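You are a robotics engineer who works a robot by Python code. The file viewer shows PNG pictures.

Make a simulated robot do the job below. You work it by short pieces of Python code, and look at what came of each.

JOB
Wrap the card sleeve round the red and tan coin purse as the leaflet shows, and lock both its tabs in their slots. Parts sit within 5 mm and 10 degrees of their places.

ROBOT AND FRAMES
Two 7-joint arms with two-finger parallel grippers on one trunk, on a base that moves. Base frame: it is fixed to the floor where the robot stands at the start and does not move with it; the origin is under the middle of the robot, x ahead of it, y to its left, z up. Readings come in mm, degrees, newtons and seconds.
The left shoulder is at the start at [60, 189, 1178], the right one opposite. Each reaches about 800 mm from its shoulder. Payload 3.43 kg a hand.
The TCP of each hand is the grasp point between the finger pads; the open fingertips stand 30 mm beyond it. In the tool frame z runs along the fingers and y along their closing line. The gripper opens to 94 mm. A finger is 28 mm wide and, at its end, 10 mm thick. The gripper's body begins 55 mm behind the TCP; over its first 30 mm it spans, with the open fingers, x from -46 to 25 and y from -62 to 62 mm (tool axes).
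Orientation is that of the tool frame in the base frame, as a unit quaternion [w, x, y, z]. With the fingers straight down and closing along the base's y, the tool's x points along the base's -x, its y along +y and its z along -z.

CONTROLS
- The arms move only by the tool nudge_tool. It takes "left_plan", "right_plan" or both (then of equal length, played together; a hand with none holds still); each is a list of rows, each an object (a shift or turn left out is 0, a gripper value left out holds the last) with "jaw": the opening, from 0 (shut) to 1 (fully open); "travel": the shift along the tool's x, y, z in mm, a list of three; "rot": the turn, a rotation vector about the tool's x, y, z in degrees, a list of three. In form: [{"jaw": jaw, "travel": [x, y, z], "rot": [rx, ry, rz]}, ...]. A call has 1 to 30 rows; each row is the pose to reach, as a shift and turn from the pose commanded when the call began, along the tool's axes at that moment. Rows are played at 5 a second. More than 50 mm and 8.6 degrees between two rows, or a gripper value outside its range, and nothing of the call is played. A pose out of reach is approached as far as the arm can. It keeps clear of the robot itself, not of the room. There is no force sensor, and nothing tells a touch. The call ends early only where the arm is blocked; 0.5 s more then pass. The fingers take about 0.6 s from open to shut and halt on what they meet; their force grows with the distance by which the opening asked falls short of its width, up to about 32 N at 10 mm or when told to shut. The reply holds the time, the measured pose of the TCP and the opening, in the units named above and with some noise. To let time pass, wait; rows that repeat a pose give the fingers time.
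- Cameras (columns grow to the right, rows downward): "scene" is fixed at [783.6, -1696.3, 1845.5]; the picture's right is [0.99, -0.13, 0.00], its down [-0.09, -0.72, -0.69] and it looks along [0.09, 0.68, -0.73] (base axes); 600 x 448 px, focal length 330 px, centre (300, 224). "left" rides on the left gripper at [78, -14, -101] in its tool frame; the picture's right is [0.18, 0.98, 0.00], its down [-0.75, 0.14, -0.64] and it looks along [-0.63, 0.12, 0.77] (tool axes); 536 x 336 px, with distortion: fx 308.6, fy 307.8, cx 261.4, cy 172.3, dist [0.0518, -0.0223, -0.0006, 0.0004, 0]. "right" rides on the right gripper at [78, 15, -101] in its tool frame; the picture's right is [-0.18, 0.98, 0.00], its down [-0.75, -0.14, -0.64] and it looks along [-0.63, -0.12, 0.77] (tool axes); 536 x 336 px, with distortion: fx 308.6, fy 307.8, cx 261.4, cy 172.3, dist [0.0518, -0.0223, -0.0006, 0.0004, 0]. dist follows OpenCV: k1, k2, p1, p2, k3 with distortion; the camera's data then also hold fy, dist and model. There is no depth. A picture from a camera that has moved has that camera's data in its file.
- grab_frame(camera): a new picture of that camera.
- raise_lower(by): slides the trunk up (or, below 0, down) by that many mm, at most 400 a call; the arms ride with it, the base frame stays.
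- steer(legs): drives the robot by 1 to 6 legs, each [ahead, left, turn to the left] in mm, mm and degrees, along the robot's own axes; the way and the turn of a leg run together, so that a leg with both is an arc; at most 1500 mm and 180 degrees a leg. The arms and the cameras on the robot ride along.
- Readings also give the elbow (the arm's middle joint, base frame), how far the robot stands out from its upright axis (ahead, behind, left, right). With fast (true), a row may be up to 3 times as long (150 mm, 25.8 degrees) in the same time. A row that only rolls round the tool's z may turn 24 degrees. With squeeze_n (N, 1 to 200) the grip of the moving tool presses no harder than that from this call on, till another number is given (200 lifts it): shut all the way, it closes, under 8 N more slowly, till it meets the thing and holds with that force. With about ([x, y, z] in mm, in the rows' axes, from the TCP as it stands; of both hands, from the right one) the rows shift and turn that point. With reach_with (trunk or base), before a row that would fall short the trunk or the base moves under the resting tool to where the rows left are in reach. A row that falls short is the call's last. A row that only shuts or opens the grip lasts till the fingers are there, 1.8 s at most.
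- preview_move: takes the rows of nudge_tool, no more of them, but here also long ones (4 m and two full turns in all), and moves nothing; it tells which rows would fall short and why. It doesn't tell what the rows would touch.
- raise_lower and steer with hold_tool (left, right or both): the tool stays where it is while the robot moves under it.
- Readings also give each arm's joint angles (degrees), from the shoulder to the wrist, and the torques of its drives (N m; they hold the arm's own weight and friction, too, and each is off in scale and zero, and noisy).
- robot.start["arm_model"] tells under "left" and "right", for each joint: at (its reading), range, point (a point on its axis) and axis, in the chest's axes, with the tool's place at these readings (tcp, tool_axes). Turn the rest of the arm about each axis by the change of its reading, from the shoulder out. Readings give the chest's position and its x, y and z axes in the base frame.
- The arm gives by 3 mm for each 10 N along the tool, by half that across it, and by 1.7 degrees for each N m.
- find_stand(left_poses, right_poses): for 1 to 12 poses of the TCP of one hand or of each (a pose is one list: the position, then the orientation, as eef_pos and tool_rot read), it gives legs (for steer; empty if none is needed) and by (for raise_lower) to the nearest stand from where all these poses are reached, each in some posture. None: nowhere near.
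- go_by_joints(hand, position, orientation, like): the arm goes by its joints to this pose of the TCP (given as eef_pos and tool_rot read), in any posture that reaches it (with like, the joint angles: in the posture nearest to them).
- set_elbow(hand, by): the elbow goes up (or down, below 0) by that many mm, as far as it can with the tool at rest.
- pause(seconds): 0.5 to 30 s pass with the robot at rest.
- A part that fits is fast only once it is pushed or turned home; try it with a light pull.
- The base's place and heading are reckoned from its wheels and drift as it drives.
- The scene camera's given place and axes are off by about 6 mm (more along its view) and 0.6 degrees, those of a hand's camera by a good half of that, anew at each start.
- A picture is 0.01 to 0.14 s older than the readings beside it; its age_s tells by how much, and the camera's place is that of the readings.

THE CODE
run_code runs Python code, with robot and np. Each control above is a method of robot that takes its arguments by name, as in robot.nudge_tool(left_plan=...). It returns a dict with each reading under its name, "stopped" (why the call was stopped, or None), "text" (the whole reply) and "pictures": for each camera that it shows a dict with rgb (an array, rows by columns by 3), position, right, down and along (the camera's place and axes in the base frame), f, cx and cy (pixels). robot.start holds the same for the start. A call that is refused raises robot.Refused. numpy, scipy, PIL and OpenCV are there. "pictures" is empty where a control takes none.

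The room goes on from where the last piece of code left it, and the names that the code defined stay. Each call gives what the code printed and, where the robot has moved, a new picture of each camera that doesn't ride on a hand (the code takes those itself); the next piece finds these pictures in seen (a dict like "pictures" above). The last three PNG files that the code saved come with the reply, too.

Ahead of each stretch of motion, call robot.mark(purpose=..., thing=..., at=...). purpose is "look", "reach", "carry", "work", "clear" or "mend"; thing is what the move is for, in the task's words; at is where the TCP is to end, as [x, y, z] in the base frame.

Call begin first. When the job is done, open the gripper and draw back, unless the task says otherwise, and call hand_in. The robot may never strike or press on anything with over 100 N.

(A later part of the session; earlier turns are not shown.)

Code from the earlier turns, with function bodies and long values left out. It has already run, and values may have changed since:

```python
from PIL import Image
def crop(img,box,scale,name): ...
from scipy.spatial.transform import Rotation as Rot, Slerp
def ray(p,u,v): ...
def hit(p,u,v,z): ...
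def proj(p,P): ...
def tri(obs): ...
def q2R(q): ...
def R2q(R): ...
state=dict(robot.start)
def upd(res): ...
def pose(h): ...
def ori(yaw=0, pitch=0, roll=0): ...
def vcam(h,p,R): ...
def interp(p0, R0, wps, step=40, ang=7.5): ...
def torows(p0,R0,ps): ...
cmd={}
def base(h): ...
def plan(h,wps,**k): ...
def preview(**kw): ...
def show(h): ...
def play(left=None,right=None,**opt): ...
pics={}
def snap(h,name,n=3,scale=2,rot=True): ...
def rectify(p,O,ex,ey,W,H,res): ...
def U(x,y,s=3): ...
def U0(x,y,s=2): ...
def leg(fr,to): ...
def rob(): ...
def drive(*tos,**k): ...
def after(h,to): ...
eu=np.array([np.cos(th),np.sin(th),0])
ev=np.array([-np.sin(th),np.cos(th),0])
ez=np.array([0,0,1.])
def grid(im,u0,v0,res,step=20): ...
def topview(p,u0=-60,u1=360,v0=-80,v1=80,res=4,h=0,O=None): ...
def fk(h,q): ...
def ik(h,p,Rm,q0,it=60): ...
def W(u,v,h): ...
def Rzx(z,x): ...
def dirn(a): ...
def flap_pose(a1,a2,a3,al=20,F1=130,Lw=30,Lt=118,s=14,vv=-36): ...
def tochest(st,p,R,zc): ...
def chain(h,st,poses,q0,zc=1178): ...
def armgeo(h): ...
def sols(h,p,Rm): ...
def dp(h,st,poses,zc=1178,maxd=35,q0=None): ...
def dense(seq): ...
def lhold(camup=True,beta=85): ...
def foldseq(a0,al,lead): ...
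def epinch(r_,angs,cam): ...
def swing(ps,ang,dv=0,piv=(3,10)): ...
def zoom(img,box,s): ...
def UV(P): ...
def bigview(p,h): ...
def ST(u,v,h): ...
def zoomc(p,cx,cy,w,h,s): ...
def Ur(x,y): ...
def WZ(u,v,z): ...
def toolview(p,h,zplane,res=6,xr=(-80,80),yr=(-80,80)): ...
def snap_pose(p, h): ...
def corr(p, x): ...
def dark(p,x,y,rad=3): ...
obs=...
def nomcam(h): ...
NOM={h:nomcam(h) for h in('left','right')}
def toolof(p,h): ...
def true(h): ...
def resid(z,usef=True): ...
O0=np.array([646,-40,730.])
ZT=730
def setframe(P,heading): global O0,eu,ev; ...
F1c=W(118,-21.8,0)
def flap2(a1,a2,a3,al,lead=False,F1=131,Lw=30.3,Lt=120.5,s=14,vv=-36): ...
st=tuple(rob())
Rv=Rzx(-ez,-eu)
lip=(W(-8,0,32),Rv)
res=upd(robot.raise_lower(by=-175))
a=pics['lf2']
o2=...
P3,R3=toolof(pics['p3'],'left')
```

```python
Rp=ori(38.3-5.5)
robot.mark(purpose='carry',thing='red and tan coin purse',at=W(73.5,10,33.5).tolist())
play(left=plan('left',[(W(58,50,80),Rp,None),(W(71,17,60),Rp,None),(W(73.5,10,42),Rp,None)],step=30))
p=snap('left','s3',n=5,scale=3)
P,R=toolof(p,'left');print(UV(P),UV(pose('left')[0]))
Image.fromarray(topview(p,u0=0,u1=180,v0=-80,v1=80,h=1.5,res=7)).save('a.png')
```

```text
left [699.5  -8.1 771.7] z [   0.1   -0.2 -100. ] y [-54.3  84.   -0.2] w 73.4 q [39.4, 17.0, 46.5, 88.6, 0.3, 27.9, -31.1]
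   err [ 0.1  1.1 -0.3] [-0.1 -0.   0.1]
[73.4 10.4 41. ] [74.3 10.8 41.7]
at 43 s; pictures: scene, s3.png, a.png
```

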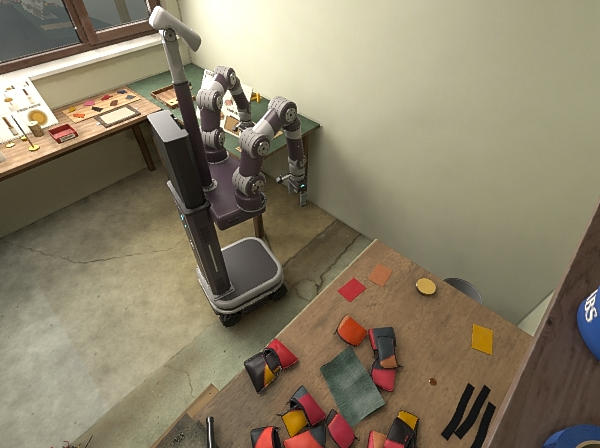

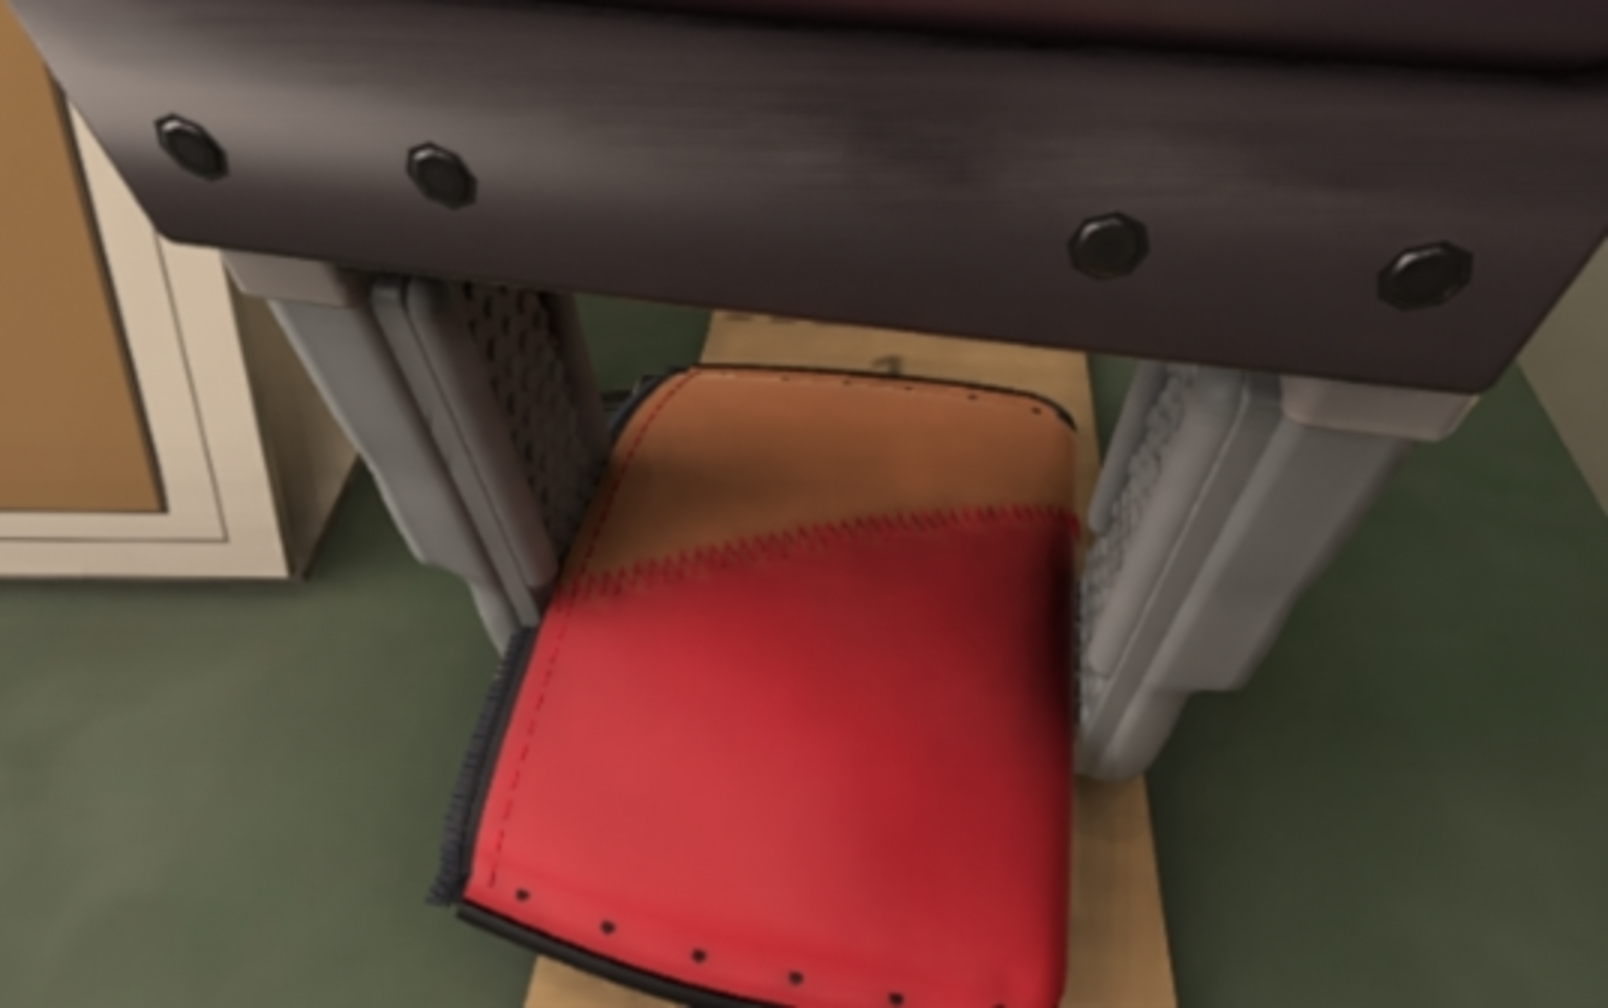

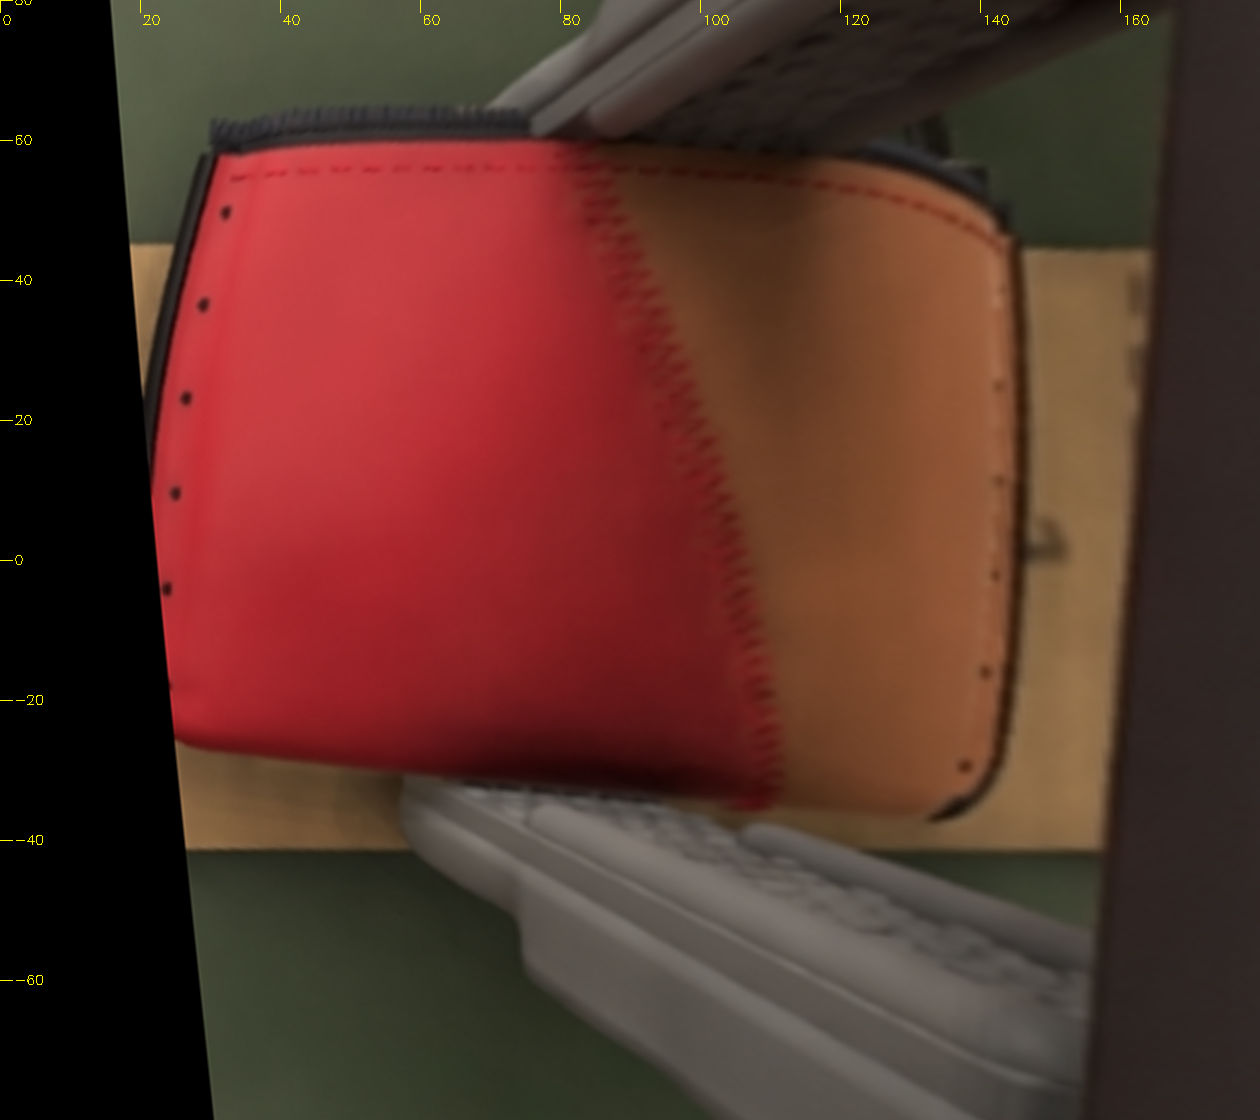

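```python
setframe(W(0,1.6,0),38.3)
t=W(73.3,10,34.0)
play(left=plan('left',[(t,Rp,None,2)]))
p=snap('left','s4',n=3,scale=3);print(UV(toolof(p,'left')[0]))
robot.mark(purpose='clear',thing='red and tan coin purse',at=W(73.3,10,70).tolist())
play(left=[(t,Rp,88/94)])
p=snap('left','s5',n=3,scale=3);print(UV(toolof(p,'left')[0]))
```

```text
left [697.4  -7.  764.1] z [   0.    0. -100.] y [-54.3  84.    0. ] w 73.4 q [39.8, 18.2, 46.9, 88.0, 0.3, 26.8, -31.5]
   err [-0.8  1.1  0.1] [0.  0.  0.1]
[73.9 10.5 33.2]
left [697.6  -7.1 764.1] z [  -0.1   -0.2 -100. ] y [-54.3  84.   -0.1] w 88.2 q [39.7, 18.2, 46.9, 88.0, 0.3, 26.9, -31.4]
   err [-0.6  1.   0.1] [-0.1  0.1  0.1]
[74.  10.2 33.1]
at 45 s; pictures: scene, s4.png, s5.png
```

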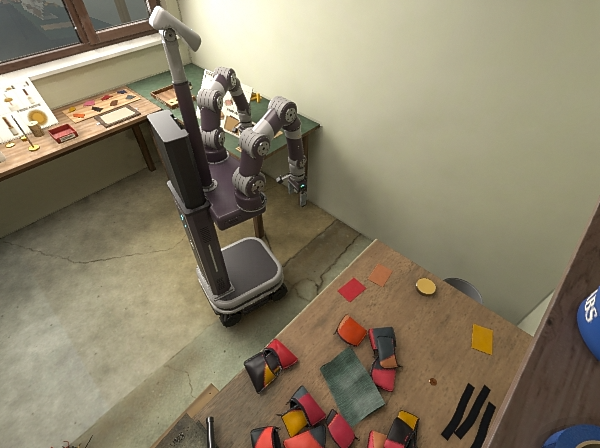

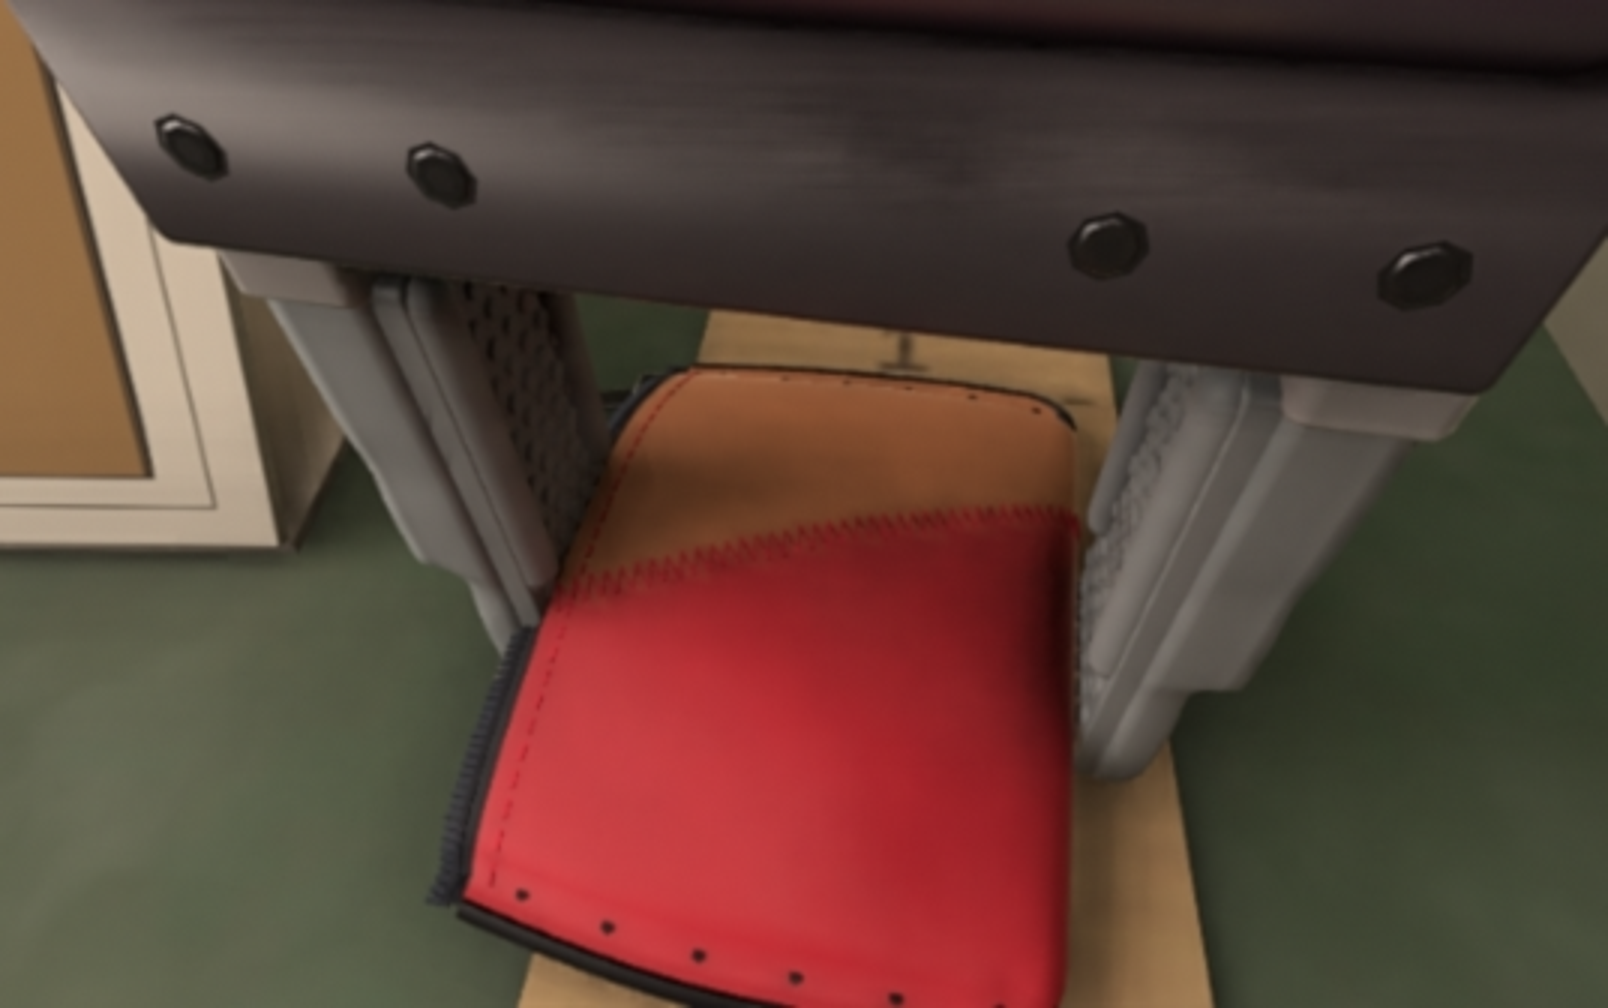

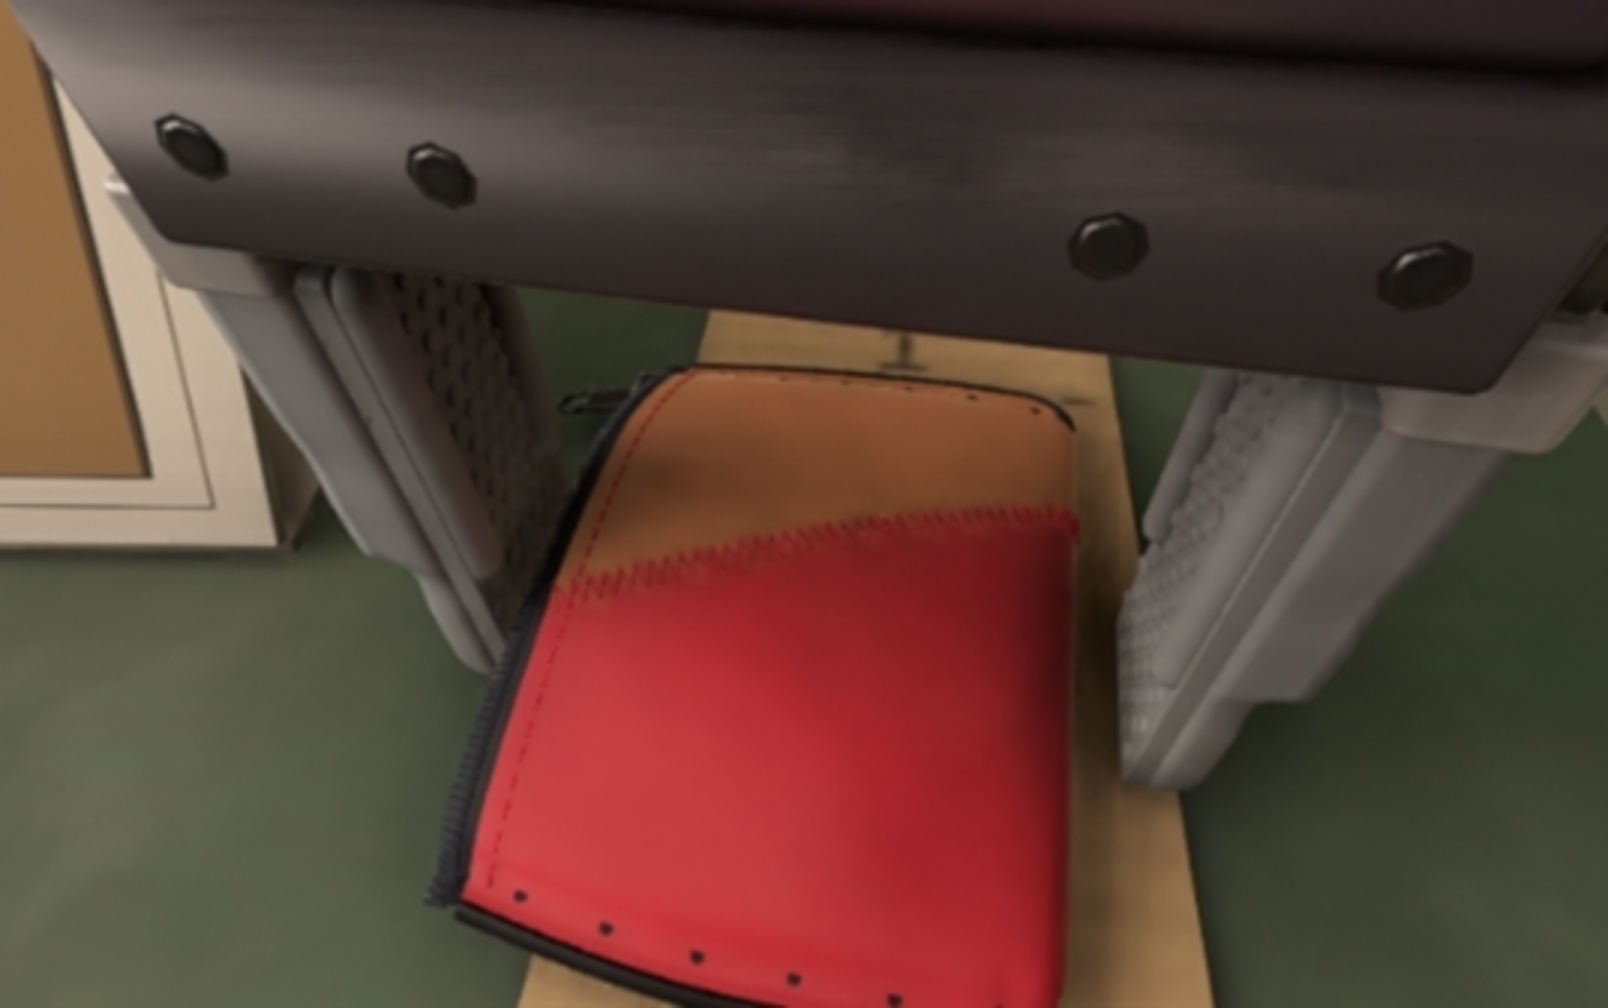

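```python
def toolrect(sp,P,R,plane,off,res=4):
    ax=R.apply([1,0,0]);ay=R.apply([0,1,0]);az=R.apply([0,0,1])
    if plane=='xz': o=P+ay*off-ax*110-az*200;a1=ax
    else: o=P+ax*off-ay*110-az*200;a1=ay
    return grid(rectify(sp,o,a1,az,220,250,res),-110,200,res,20)
PL2,RL2=toolof(pics['lf2'],'left');PR2,RR2=toolof(pics['rt2'],'right');PR3,RR3=toolof(pics['rt3'],'right');PL3,RL3=toolof(pics['lf3'],'left')
Image.fromarray(np.hstack([toolrect(pics['sc2'],PL2,RL2,'xz',0),toolrect(pics['sc2'],PR2,RR2,'xz',0)])).save('a.png')
Image.fromarray(np.hstack([zoom(pics['sc3']['rgb'],(140,225,205,290),13),zoom(pics['sc3']['rgb'],(218,225,283,290),13)])).save('b.png')
```

```text
at 45 s; pictures: a.png, b.png
```

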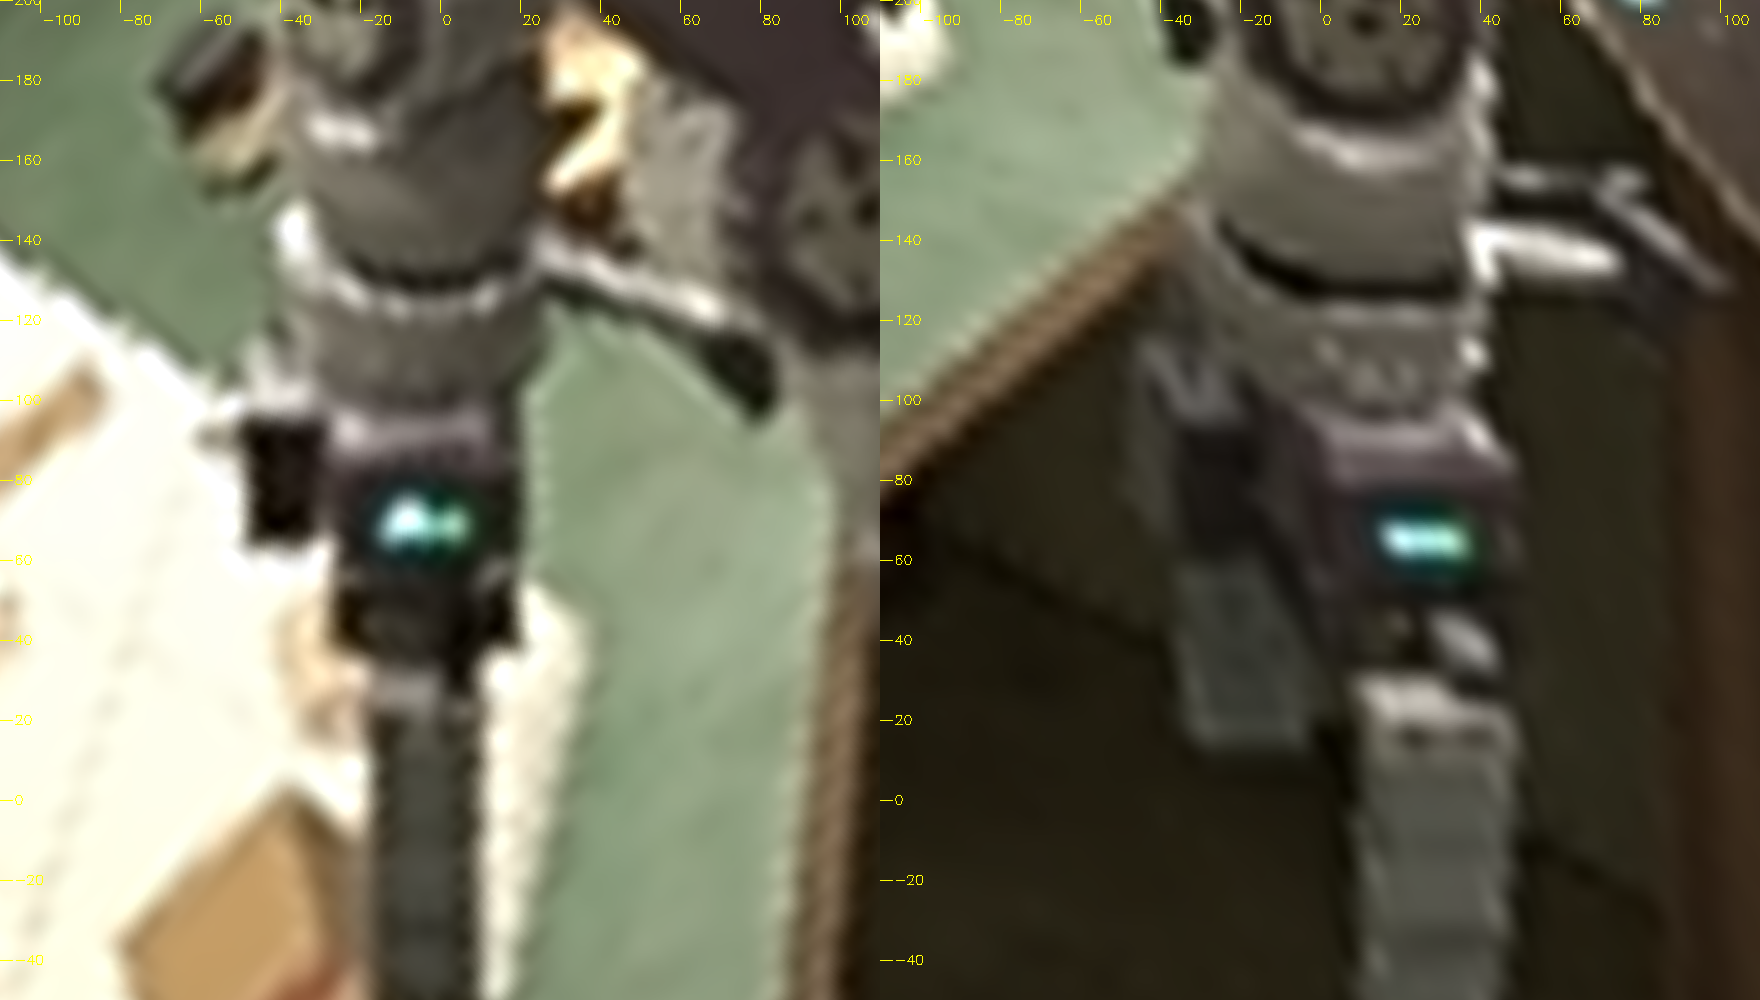

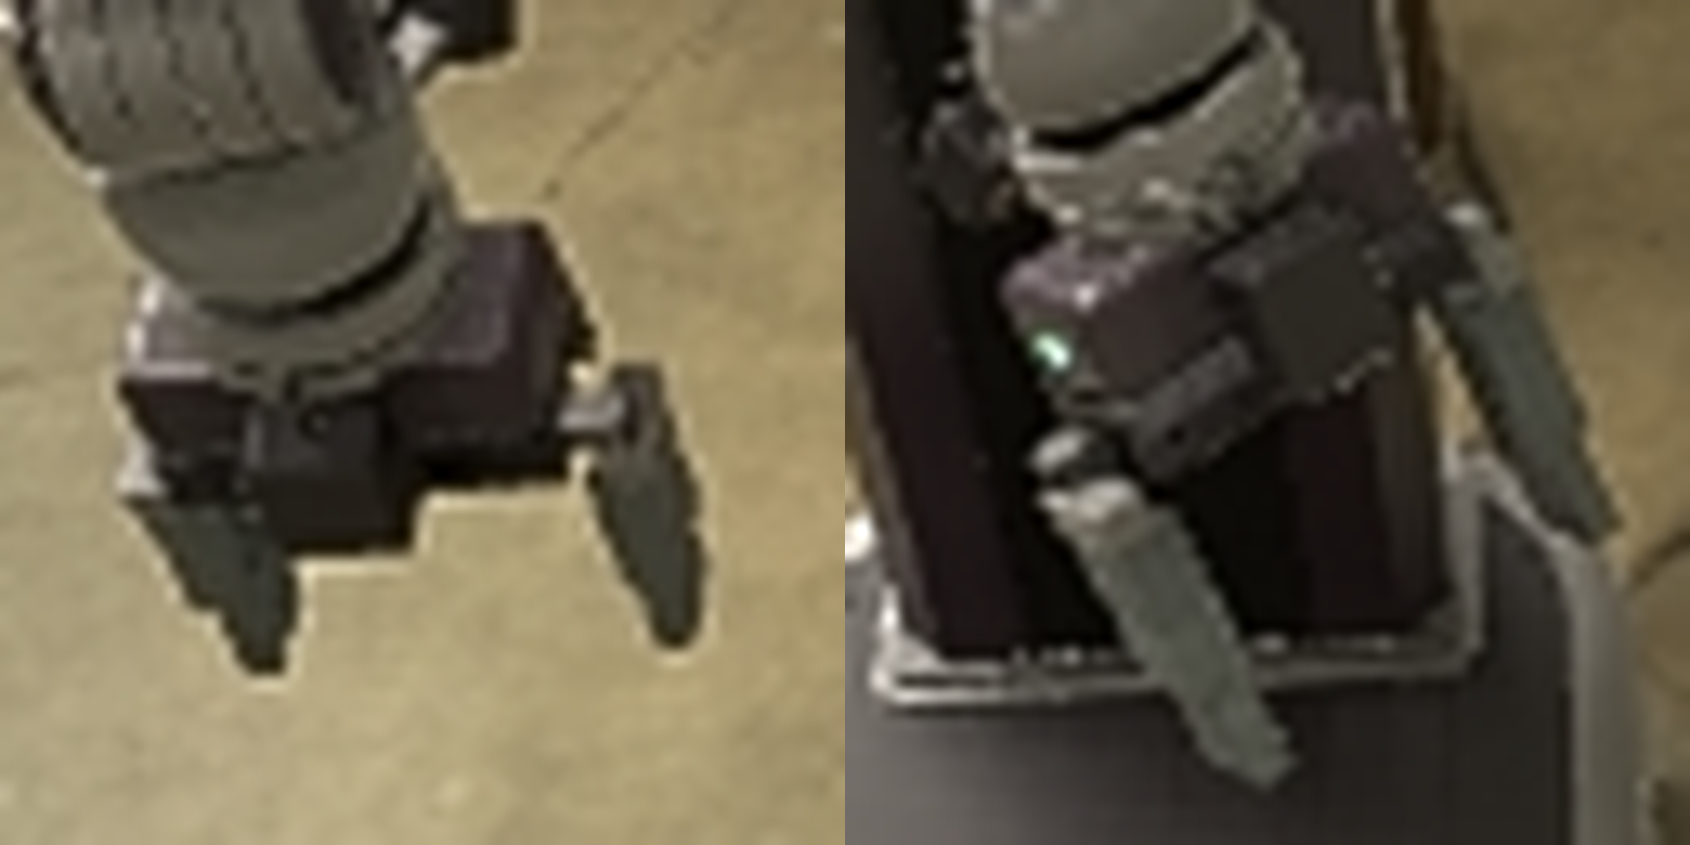

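```python
Rv=ori(38.3)
robot.mark(purpose='reach',thing='card sleeve',at=W(-11,16.5,33).tolist())
play(left=plan('left',[(W(73.3,10,66),Rp,None,2),(W(40,13,84),ori(35.5),1.0),(W(-11,16.5,88),Rv,1.0)],step=30))
p=snap('left','s6',n=8,scale=3);print(UV(toolof(p,'left')[0]))
Image.fromarray(topview(p,u0=-50,u1=150,v0=-70,v1=80,h=3,res=7)).save('a.png')
```

```text
left [627.4 -54.9 817.7] z [  -0.4   -0.1 -100. ] y [-62.2  78.3   0.1] w 94.1 q [48.0, -0.6, 48.1, 105.8, -0.3, 26.6, -33.7]
   err [-0.7  0.3 -0.3] [-0.1  0.2  0.1]
[-10.4  17.1  86.5]
at 46 s; pictures: scene, s6.png, a.png
```

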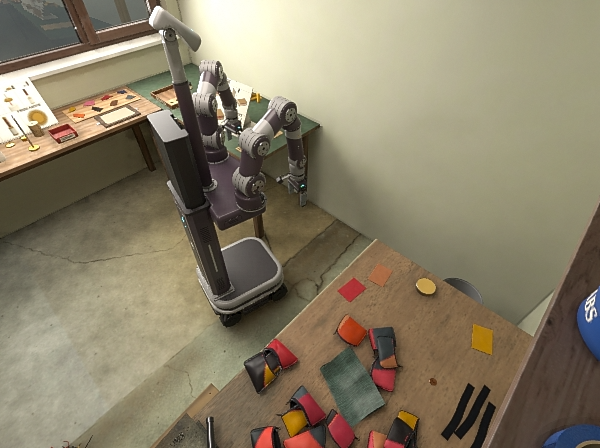

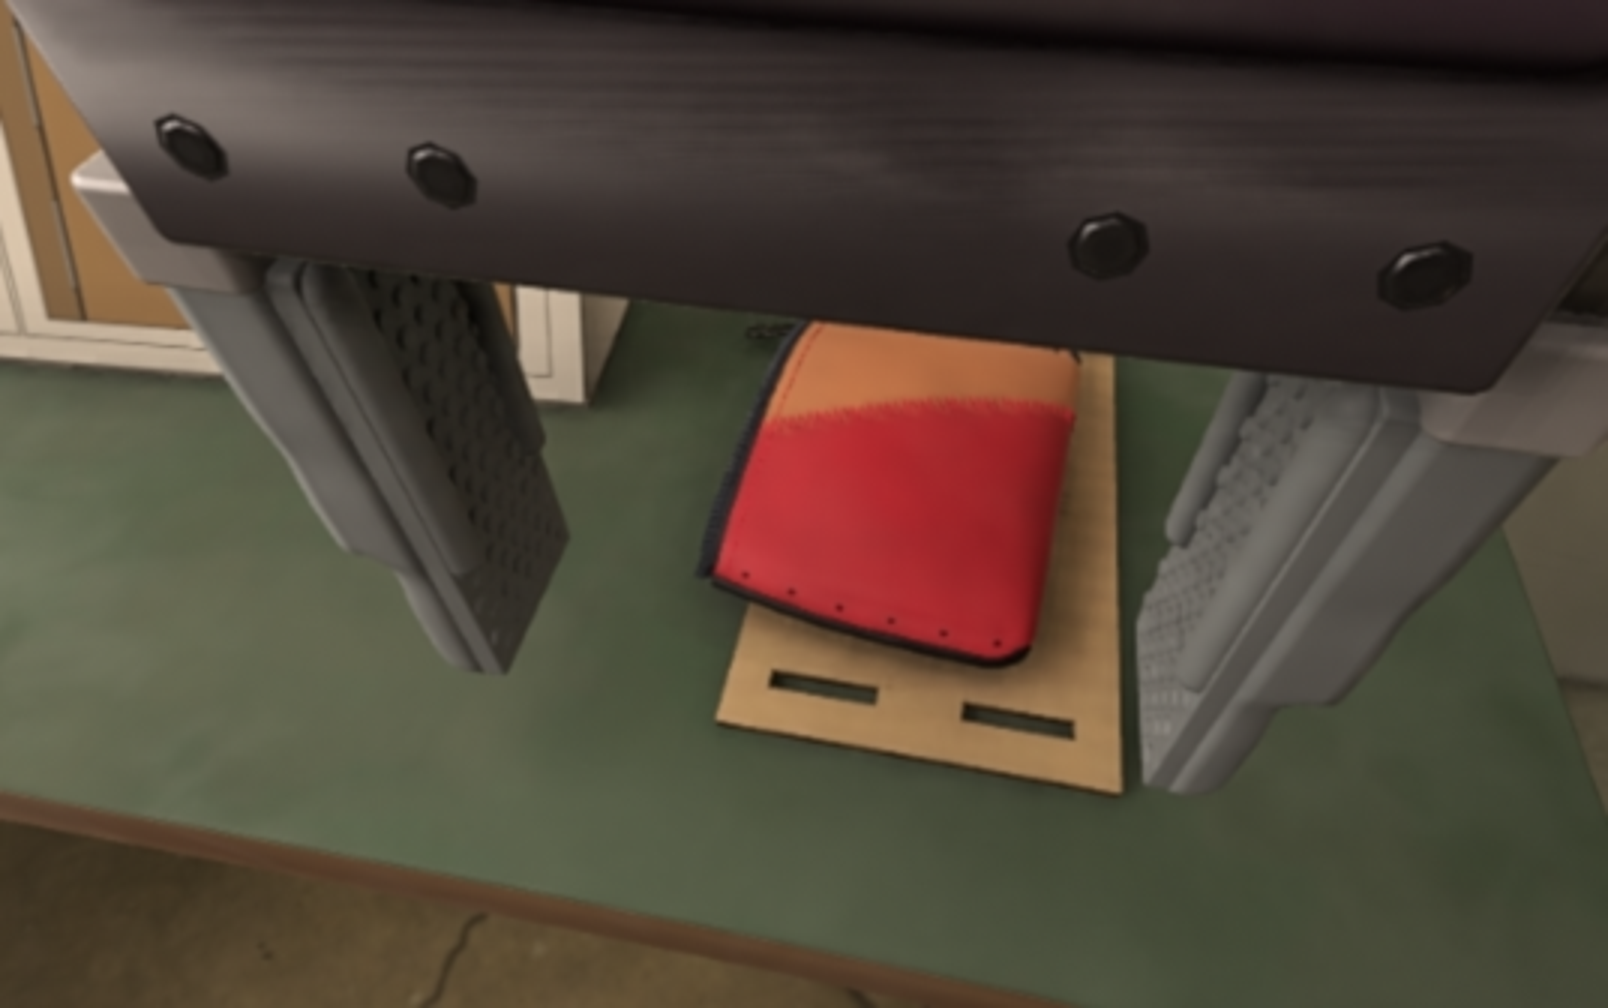

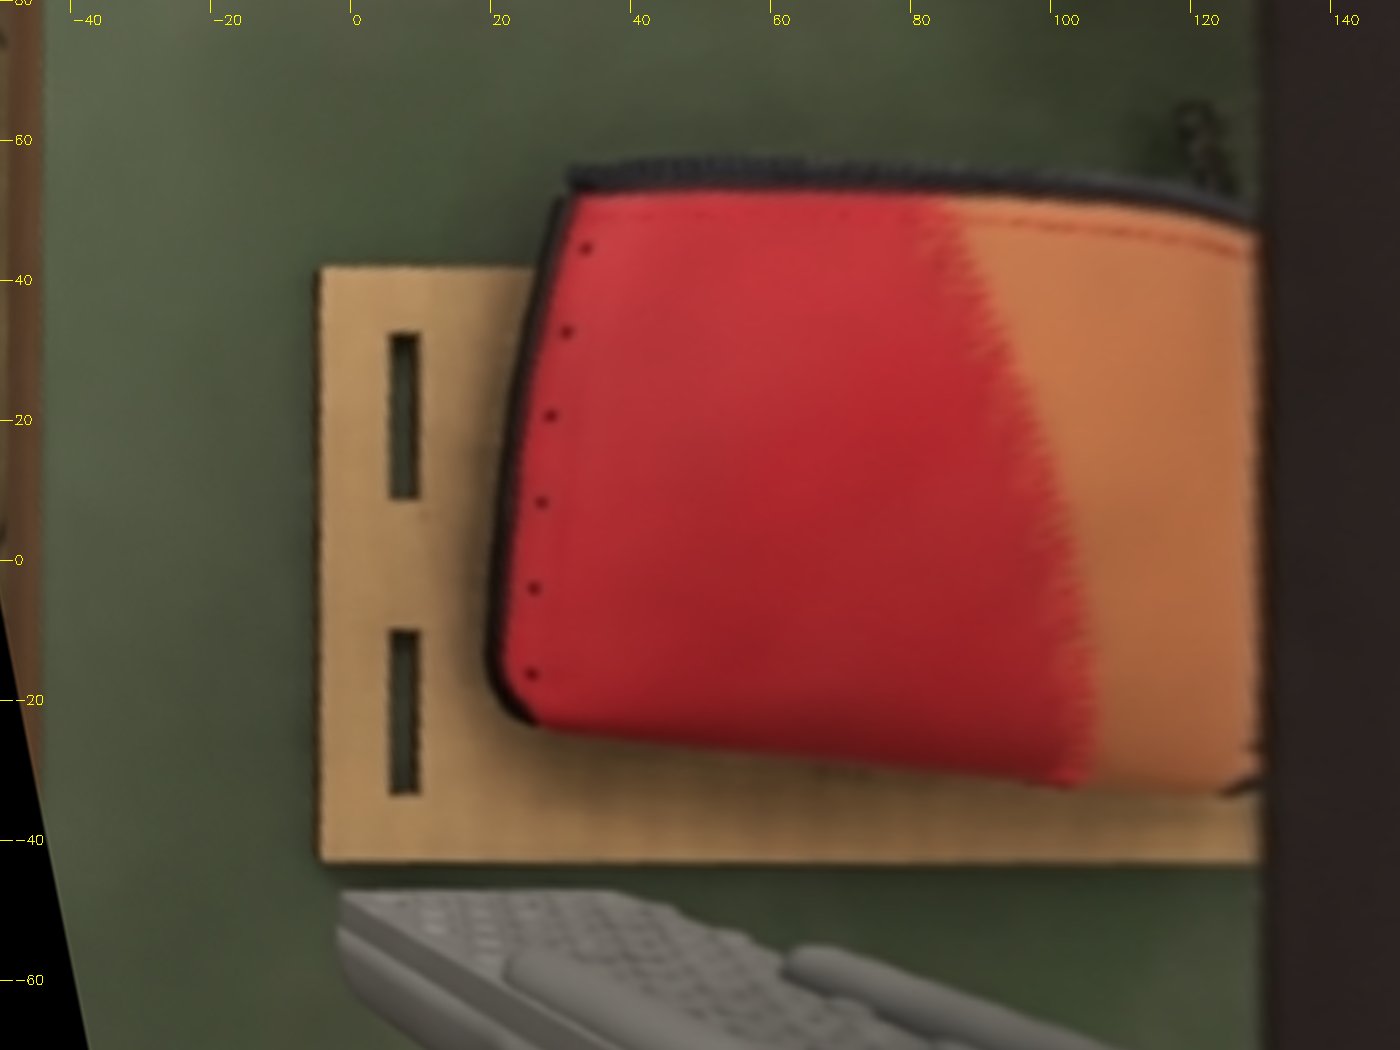

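```python
robot.mark(purpose='reach',thing='card sleeve',at=W(-9,17.3,33).tolist())
play(left=plan('left',[(W(-9.5,17.0,60),Rv,32/94,2),(W(-9.5,17.0,40),Rv,32/94,2),(W(-9.5,17.0,34),Rv,32/94,1),(W(-9.5,17.0,30),Rv,32/94,1)]),squeeze_n=200)
p=snap('left','s7',n=8,scale=3);P,R=toolof(p,'left');print(UV(P),UV(pose('left')[0]),state['left_joint torques'])
Image.fromarray(topview(p,u0=-50,u1=100,v0=-70,v1=80,h=3,res=7)).save('a.png')
```

```text
left [628.2 -52.8 764.1] z [  -0.3    0.1 -100. ] y [-62.2  78.3   0.3] w 31.7 q [47.8, 7.7, 52.8, 101.3, -0.3, 18.2, -33.5]
   err [-0.7  1.1  4.1] [0.1 0.1 0.1]
[-8.9 16.8 33.2] [-9.4 18.3 34.1] [-1.09, -6.06, -5.34, -3.52, -0.1, -0.33, 0.04]
at 48 s; pictures: scene, s7.png, a.png
```

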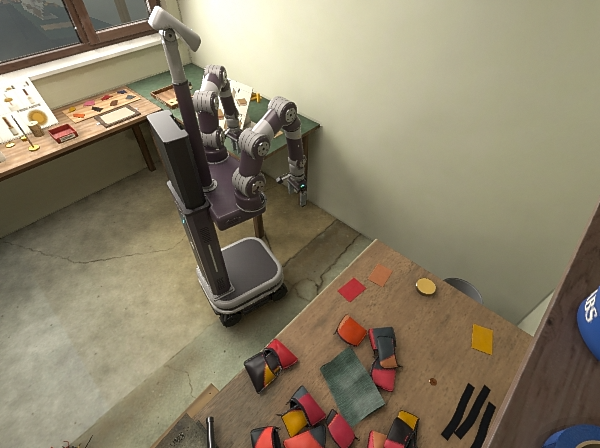

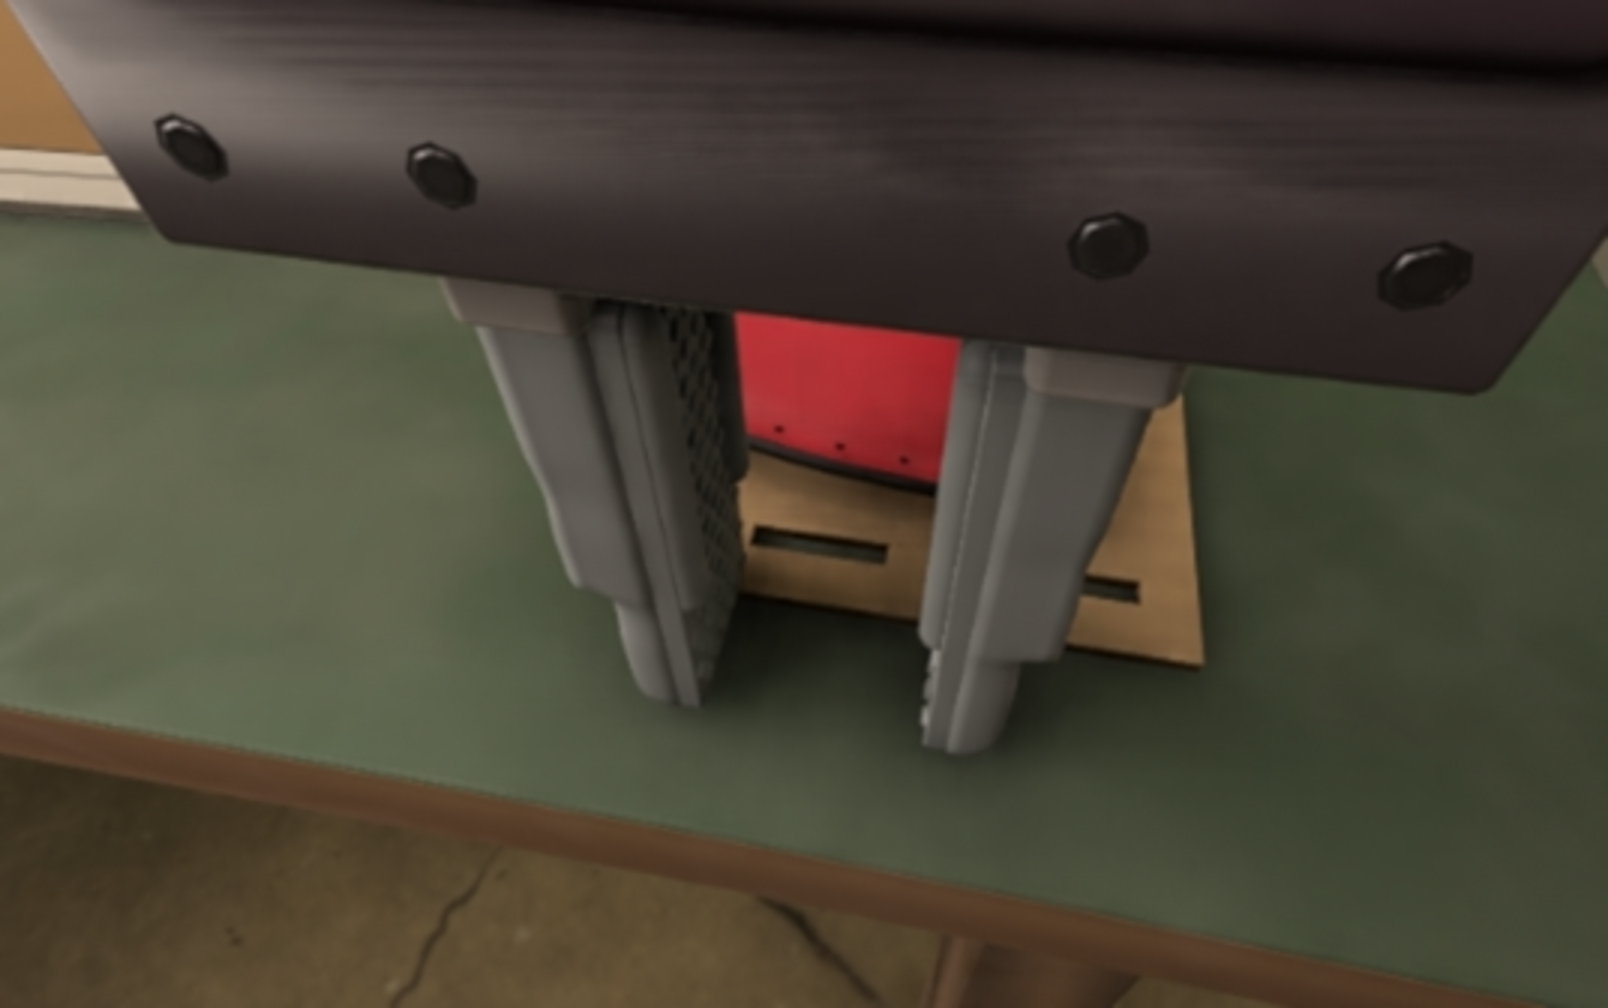

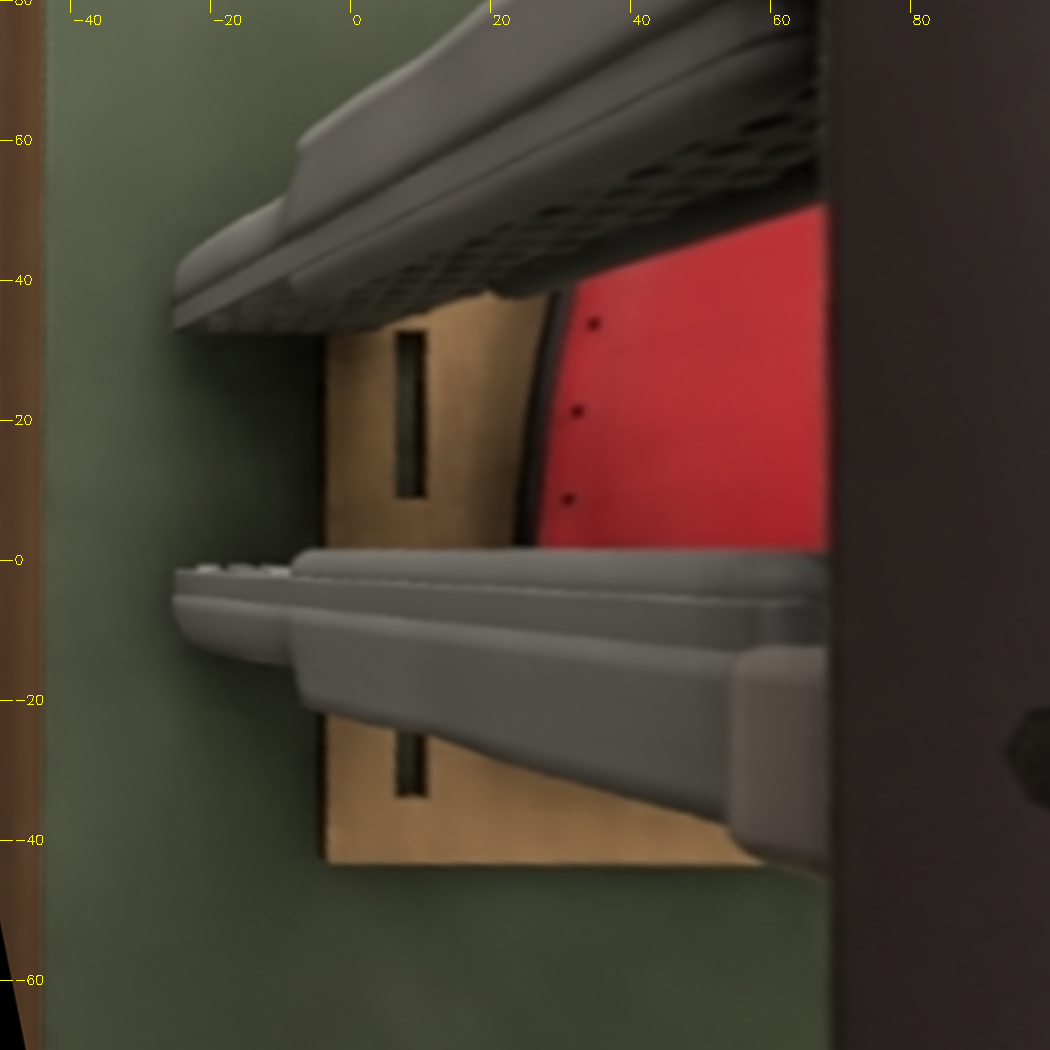

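```python
FR0=(O0.copy(),38.3)
Lhold0=cmd['left']
def swung(pr,ang,dv,piv=(0,16)):
    O,hd=FR0;t_=np.radians(hd);u_=np.array([np.cos(t_),np.sin(t_),0]);v_=np.array([-np.sin(t_),np.cos(t_),0])
    c=O+u_*piv[0]+v_*piv[1];Rz=Rot.from_euler('z',ang,degrees=True)
    return c+Rz.apply(pr[0]-c)+v_*dv,Rz*pr[1]
ts=[0.05,0.17,0.33,0.5,0.67,0.83,0.95,1.0]
ps=[(*swung(Lhold0,-17.3*t_,-20*t_),None) for t_ in ts]
robot.mark(purpose='work',thing='card sleeve',at=ps[-1][0].tolist())
play(left=ps)
p=snap('left','s8',n=8,scale=3);P,R=toolof(p,'left');print(UV(P),UV(pose('left')[0]))
On,_=swung((FR0[0],Rv),-17.3,-20);setframe(On,38.3-17.3)
Image.fromarray(topview(p,u0=-50,u1=100,v0=-70,v1=80,h=3,res=7)).save('a.png')
```

```text
left [640.  -64.  762.7] z [   0.8    1.  -100. ] y [-36.2  93.2   0.6] w 31.4 q [45.2, 6.3, 53.3, 103.4, 0.8, 16.4, -49.1]
   err [-0.2  2.9  2.7] [ 0.6 -0.5  0.2]
[-8.1  1.6 32. ] [-7.1  2.2 32.7]
at 50 s; pictures: scene, s8.png, a.png
```

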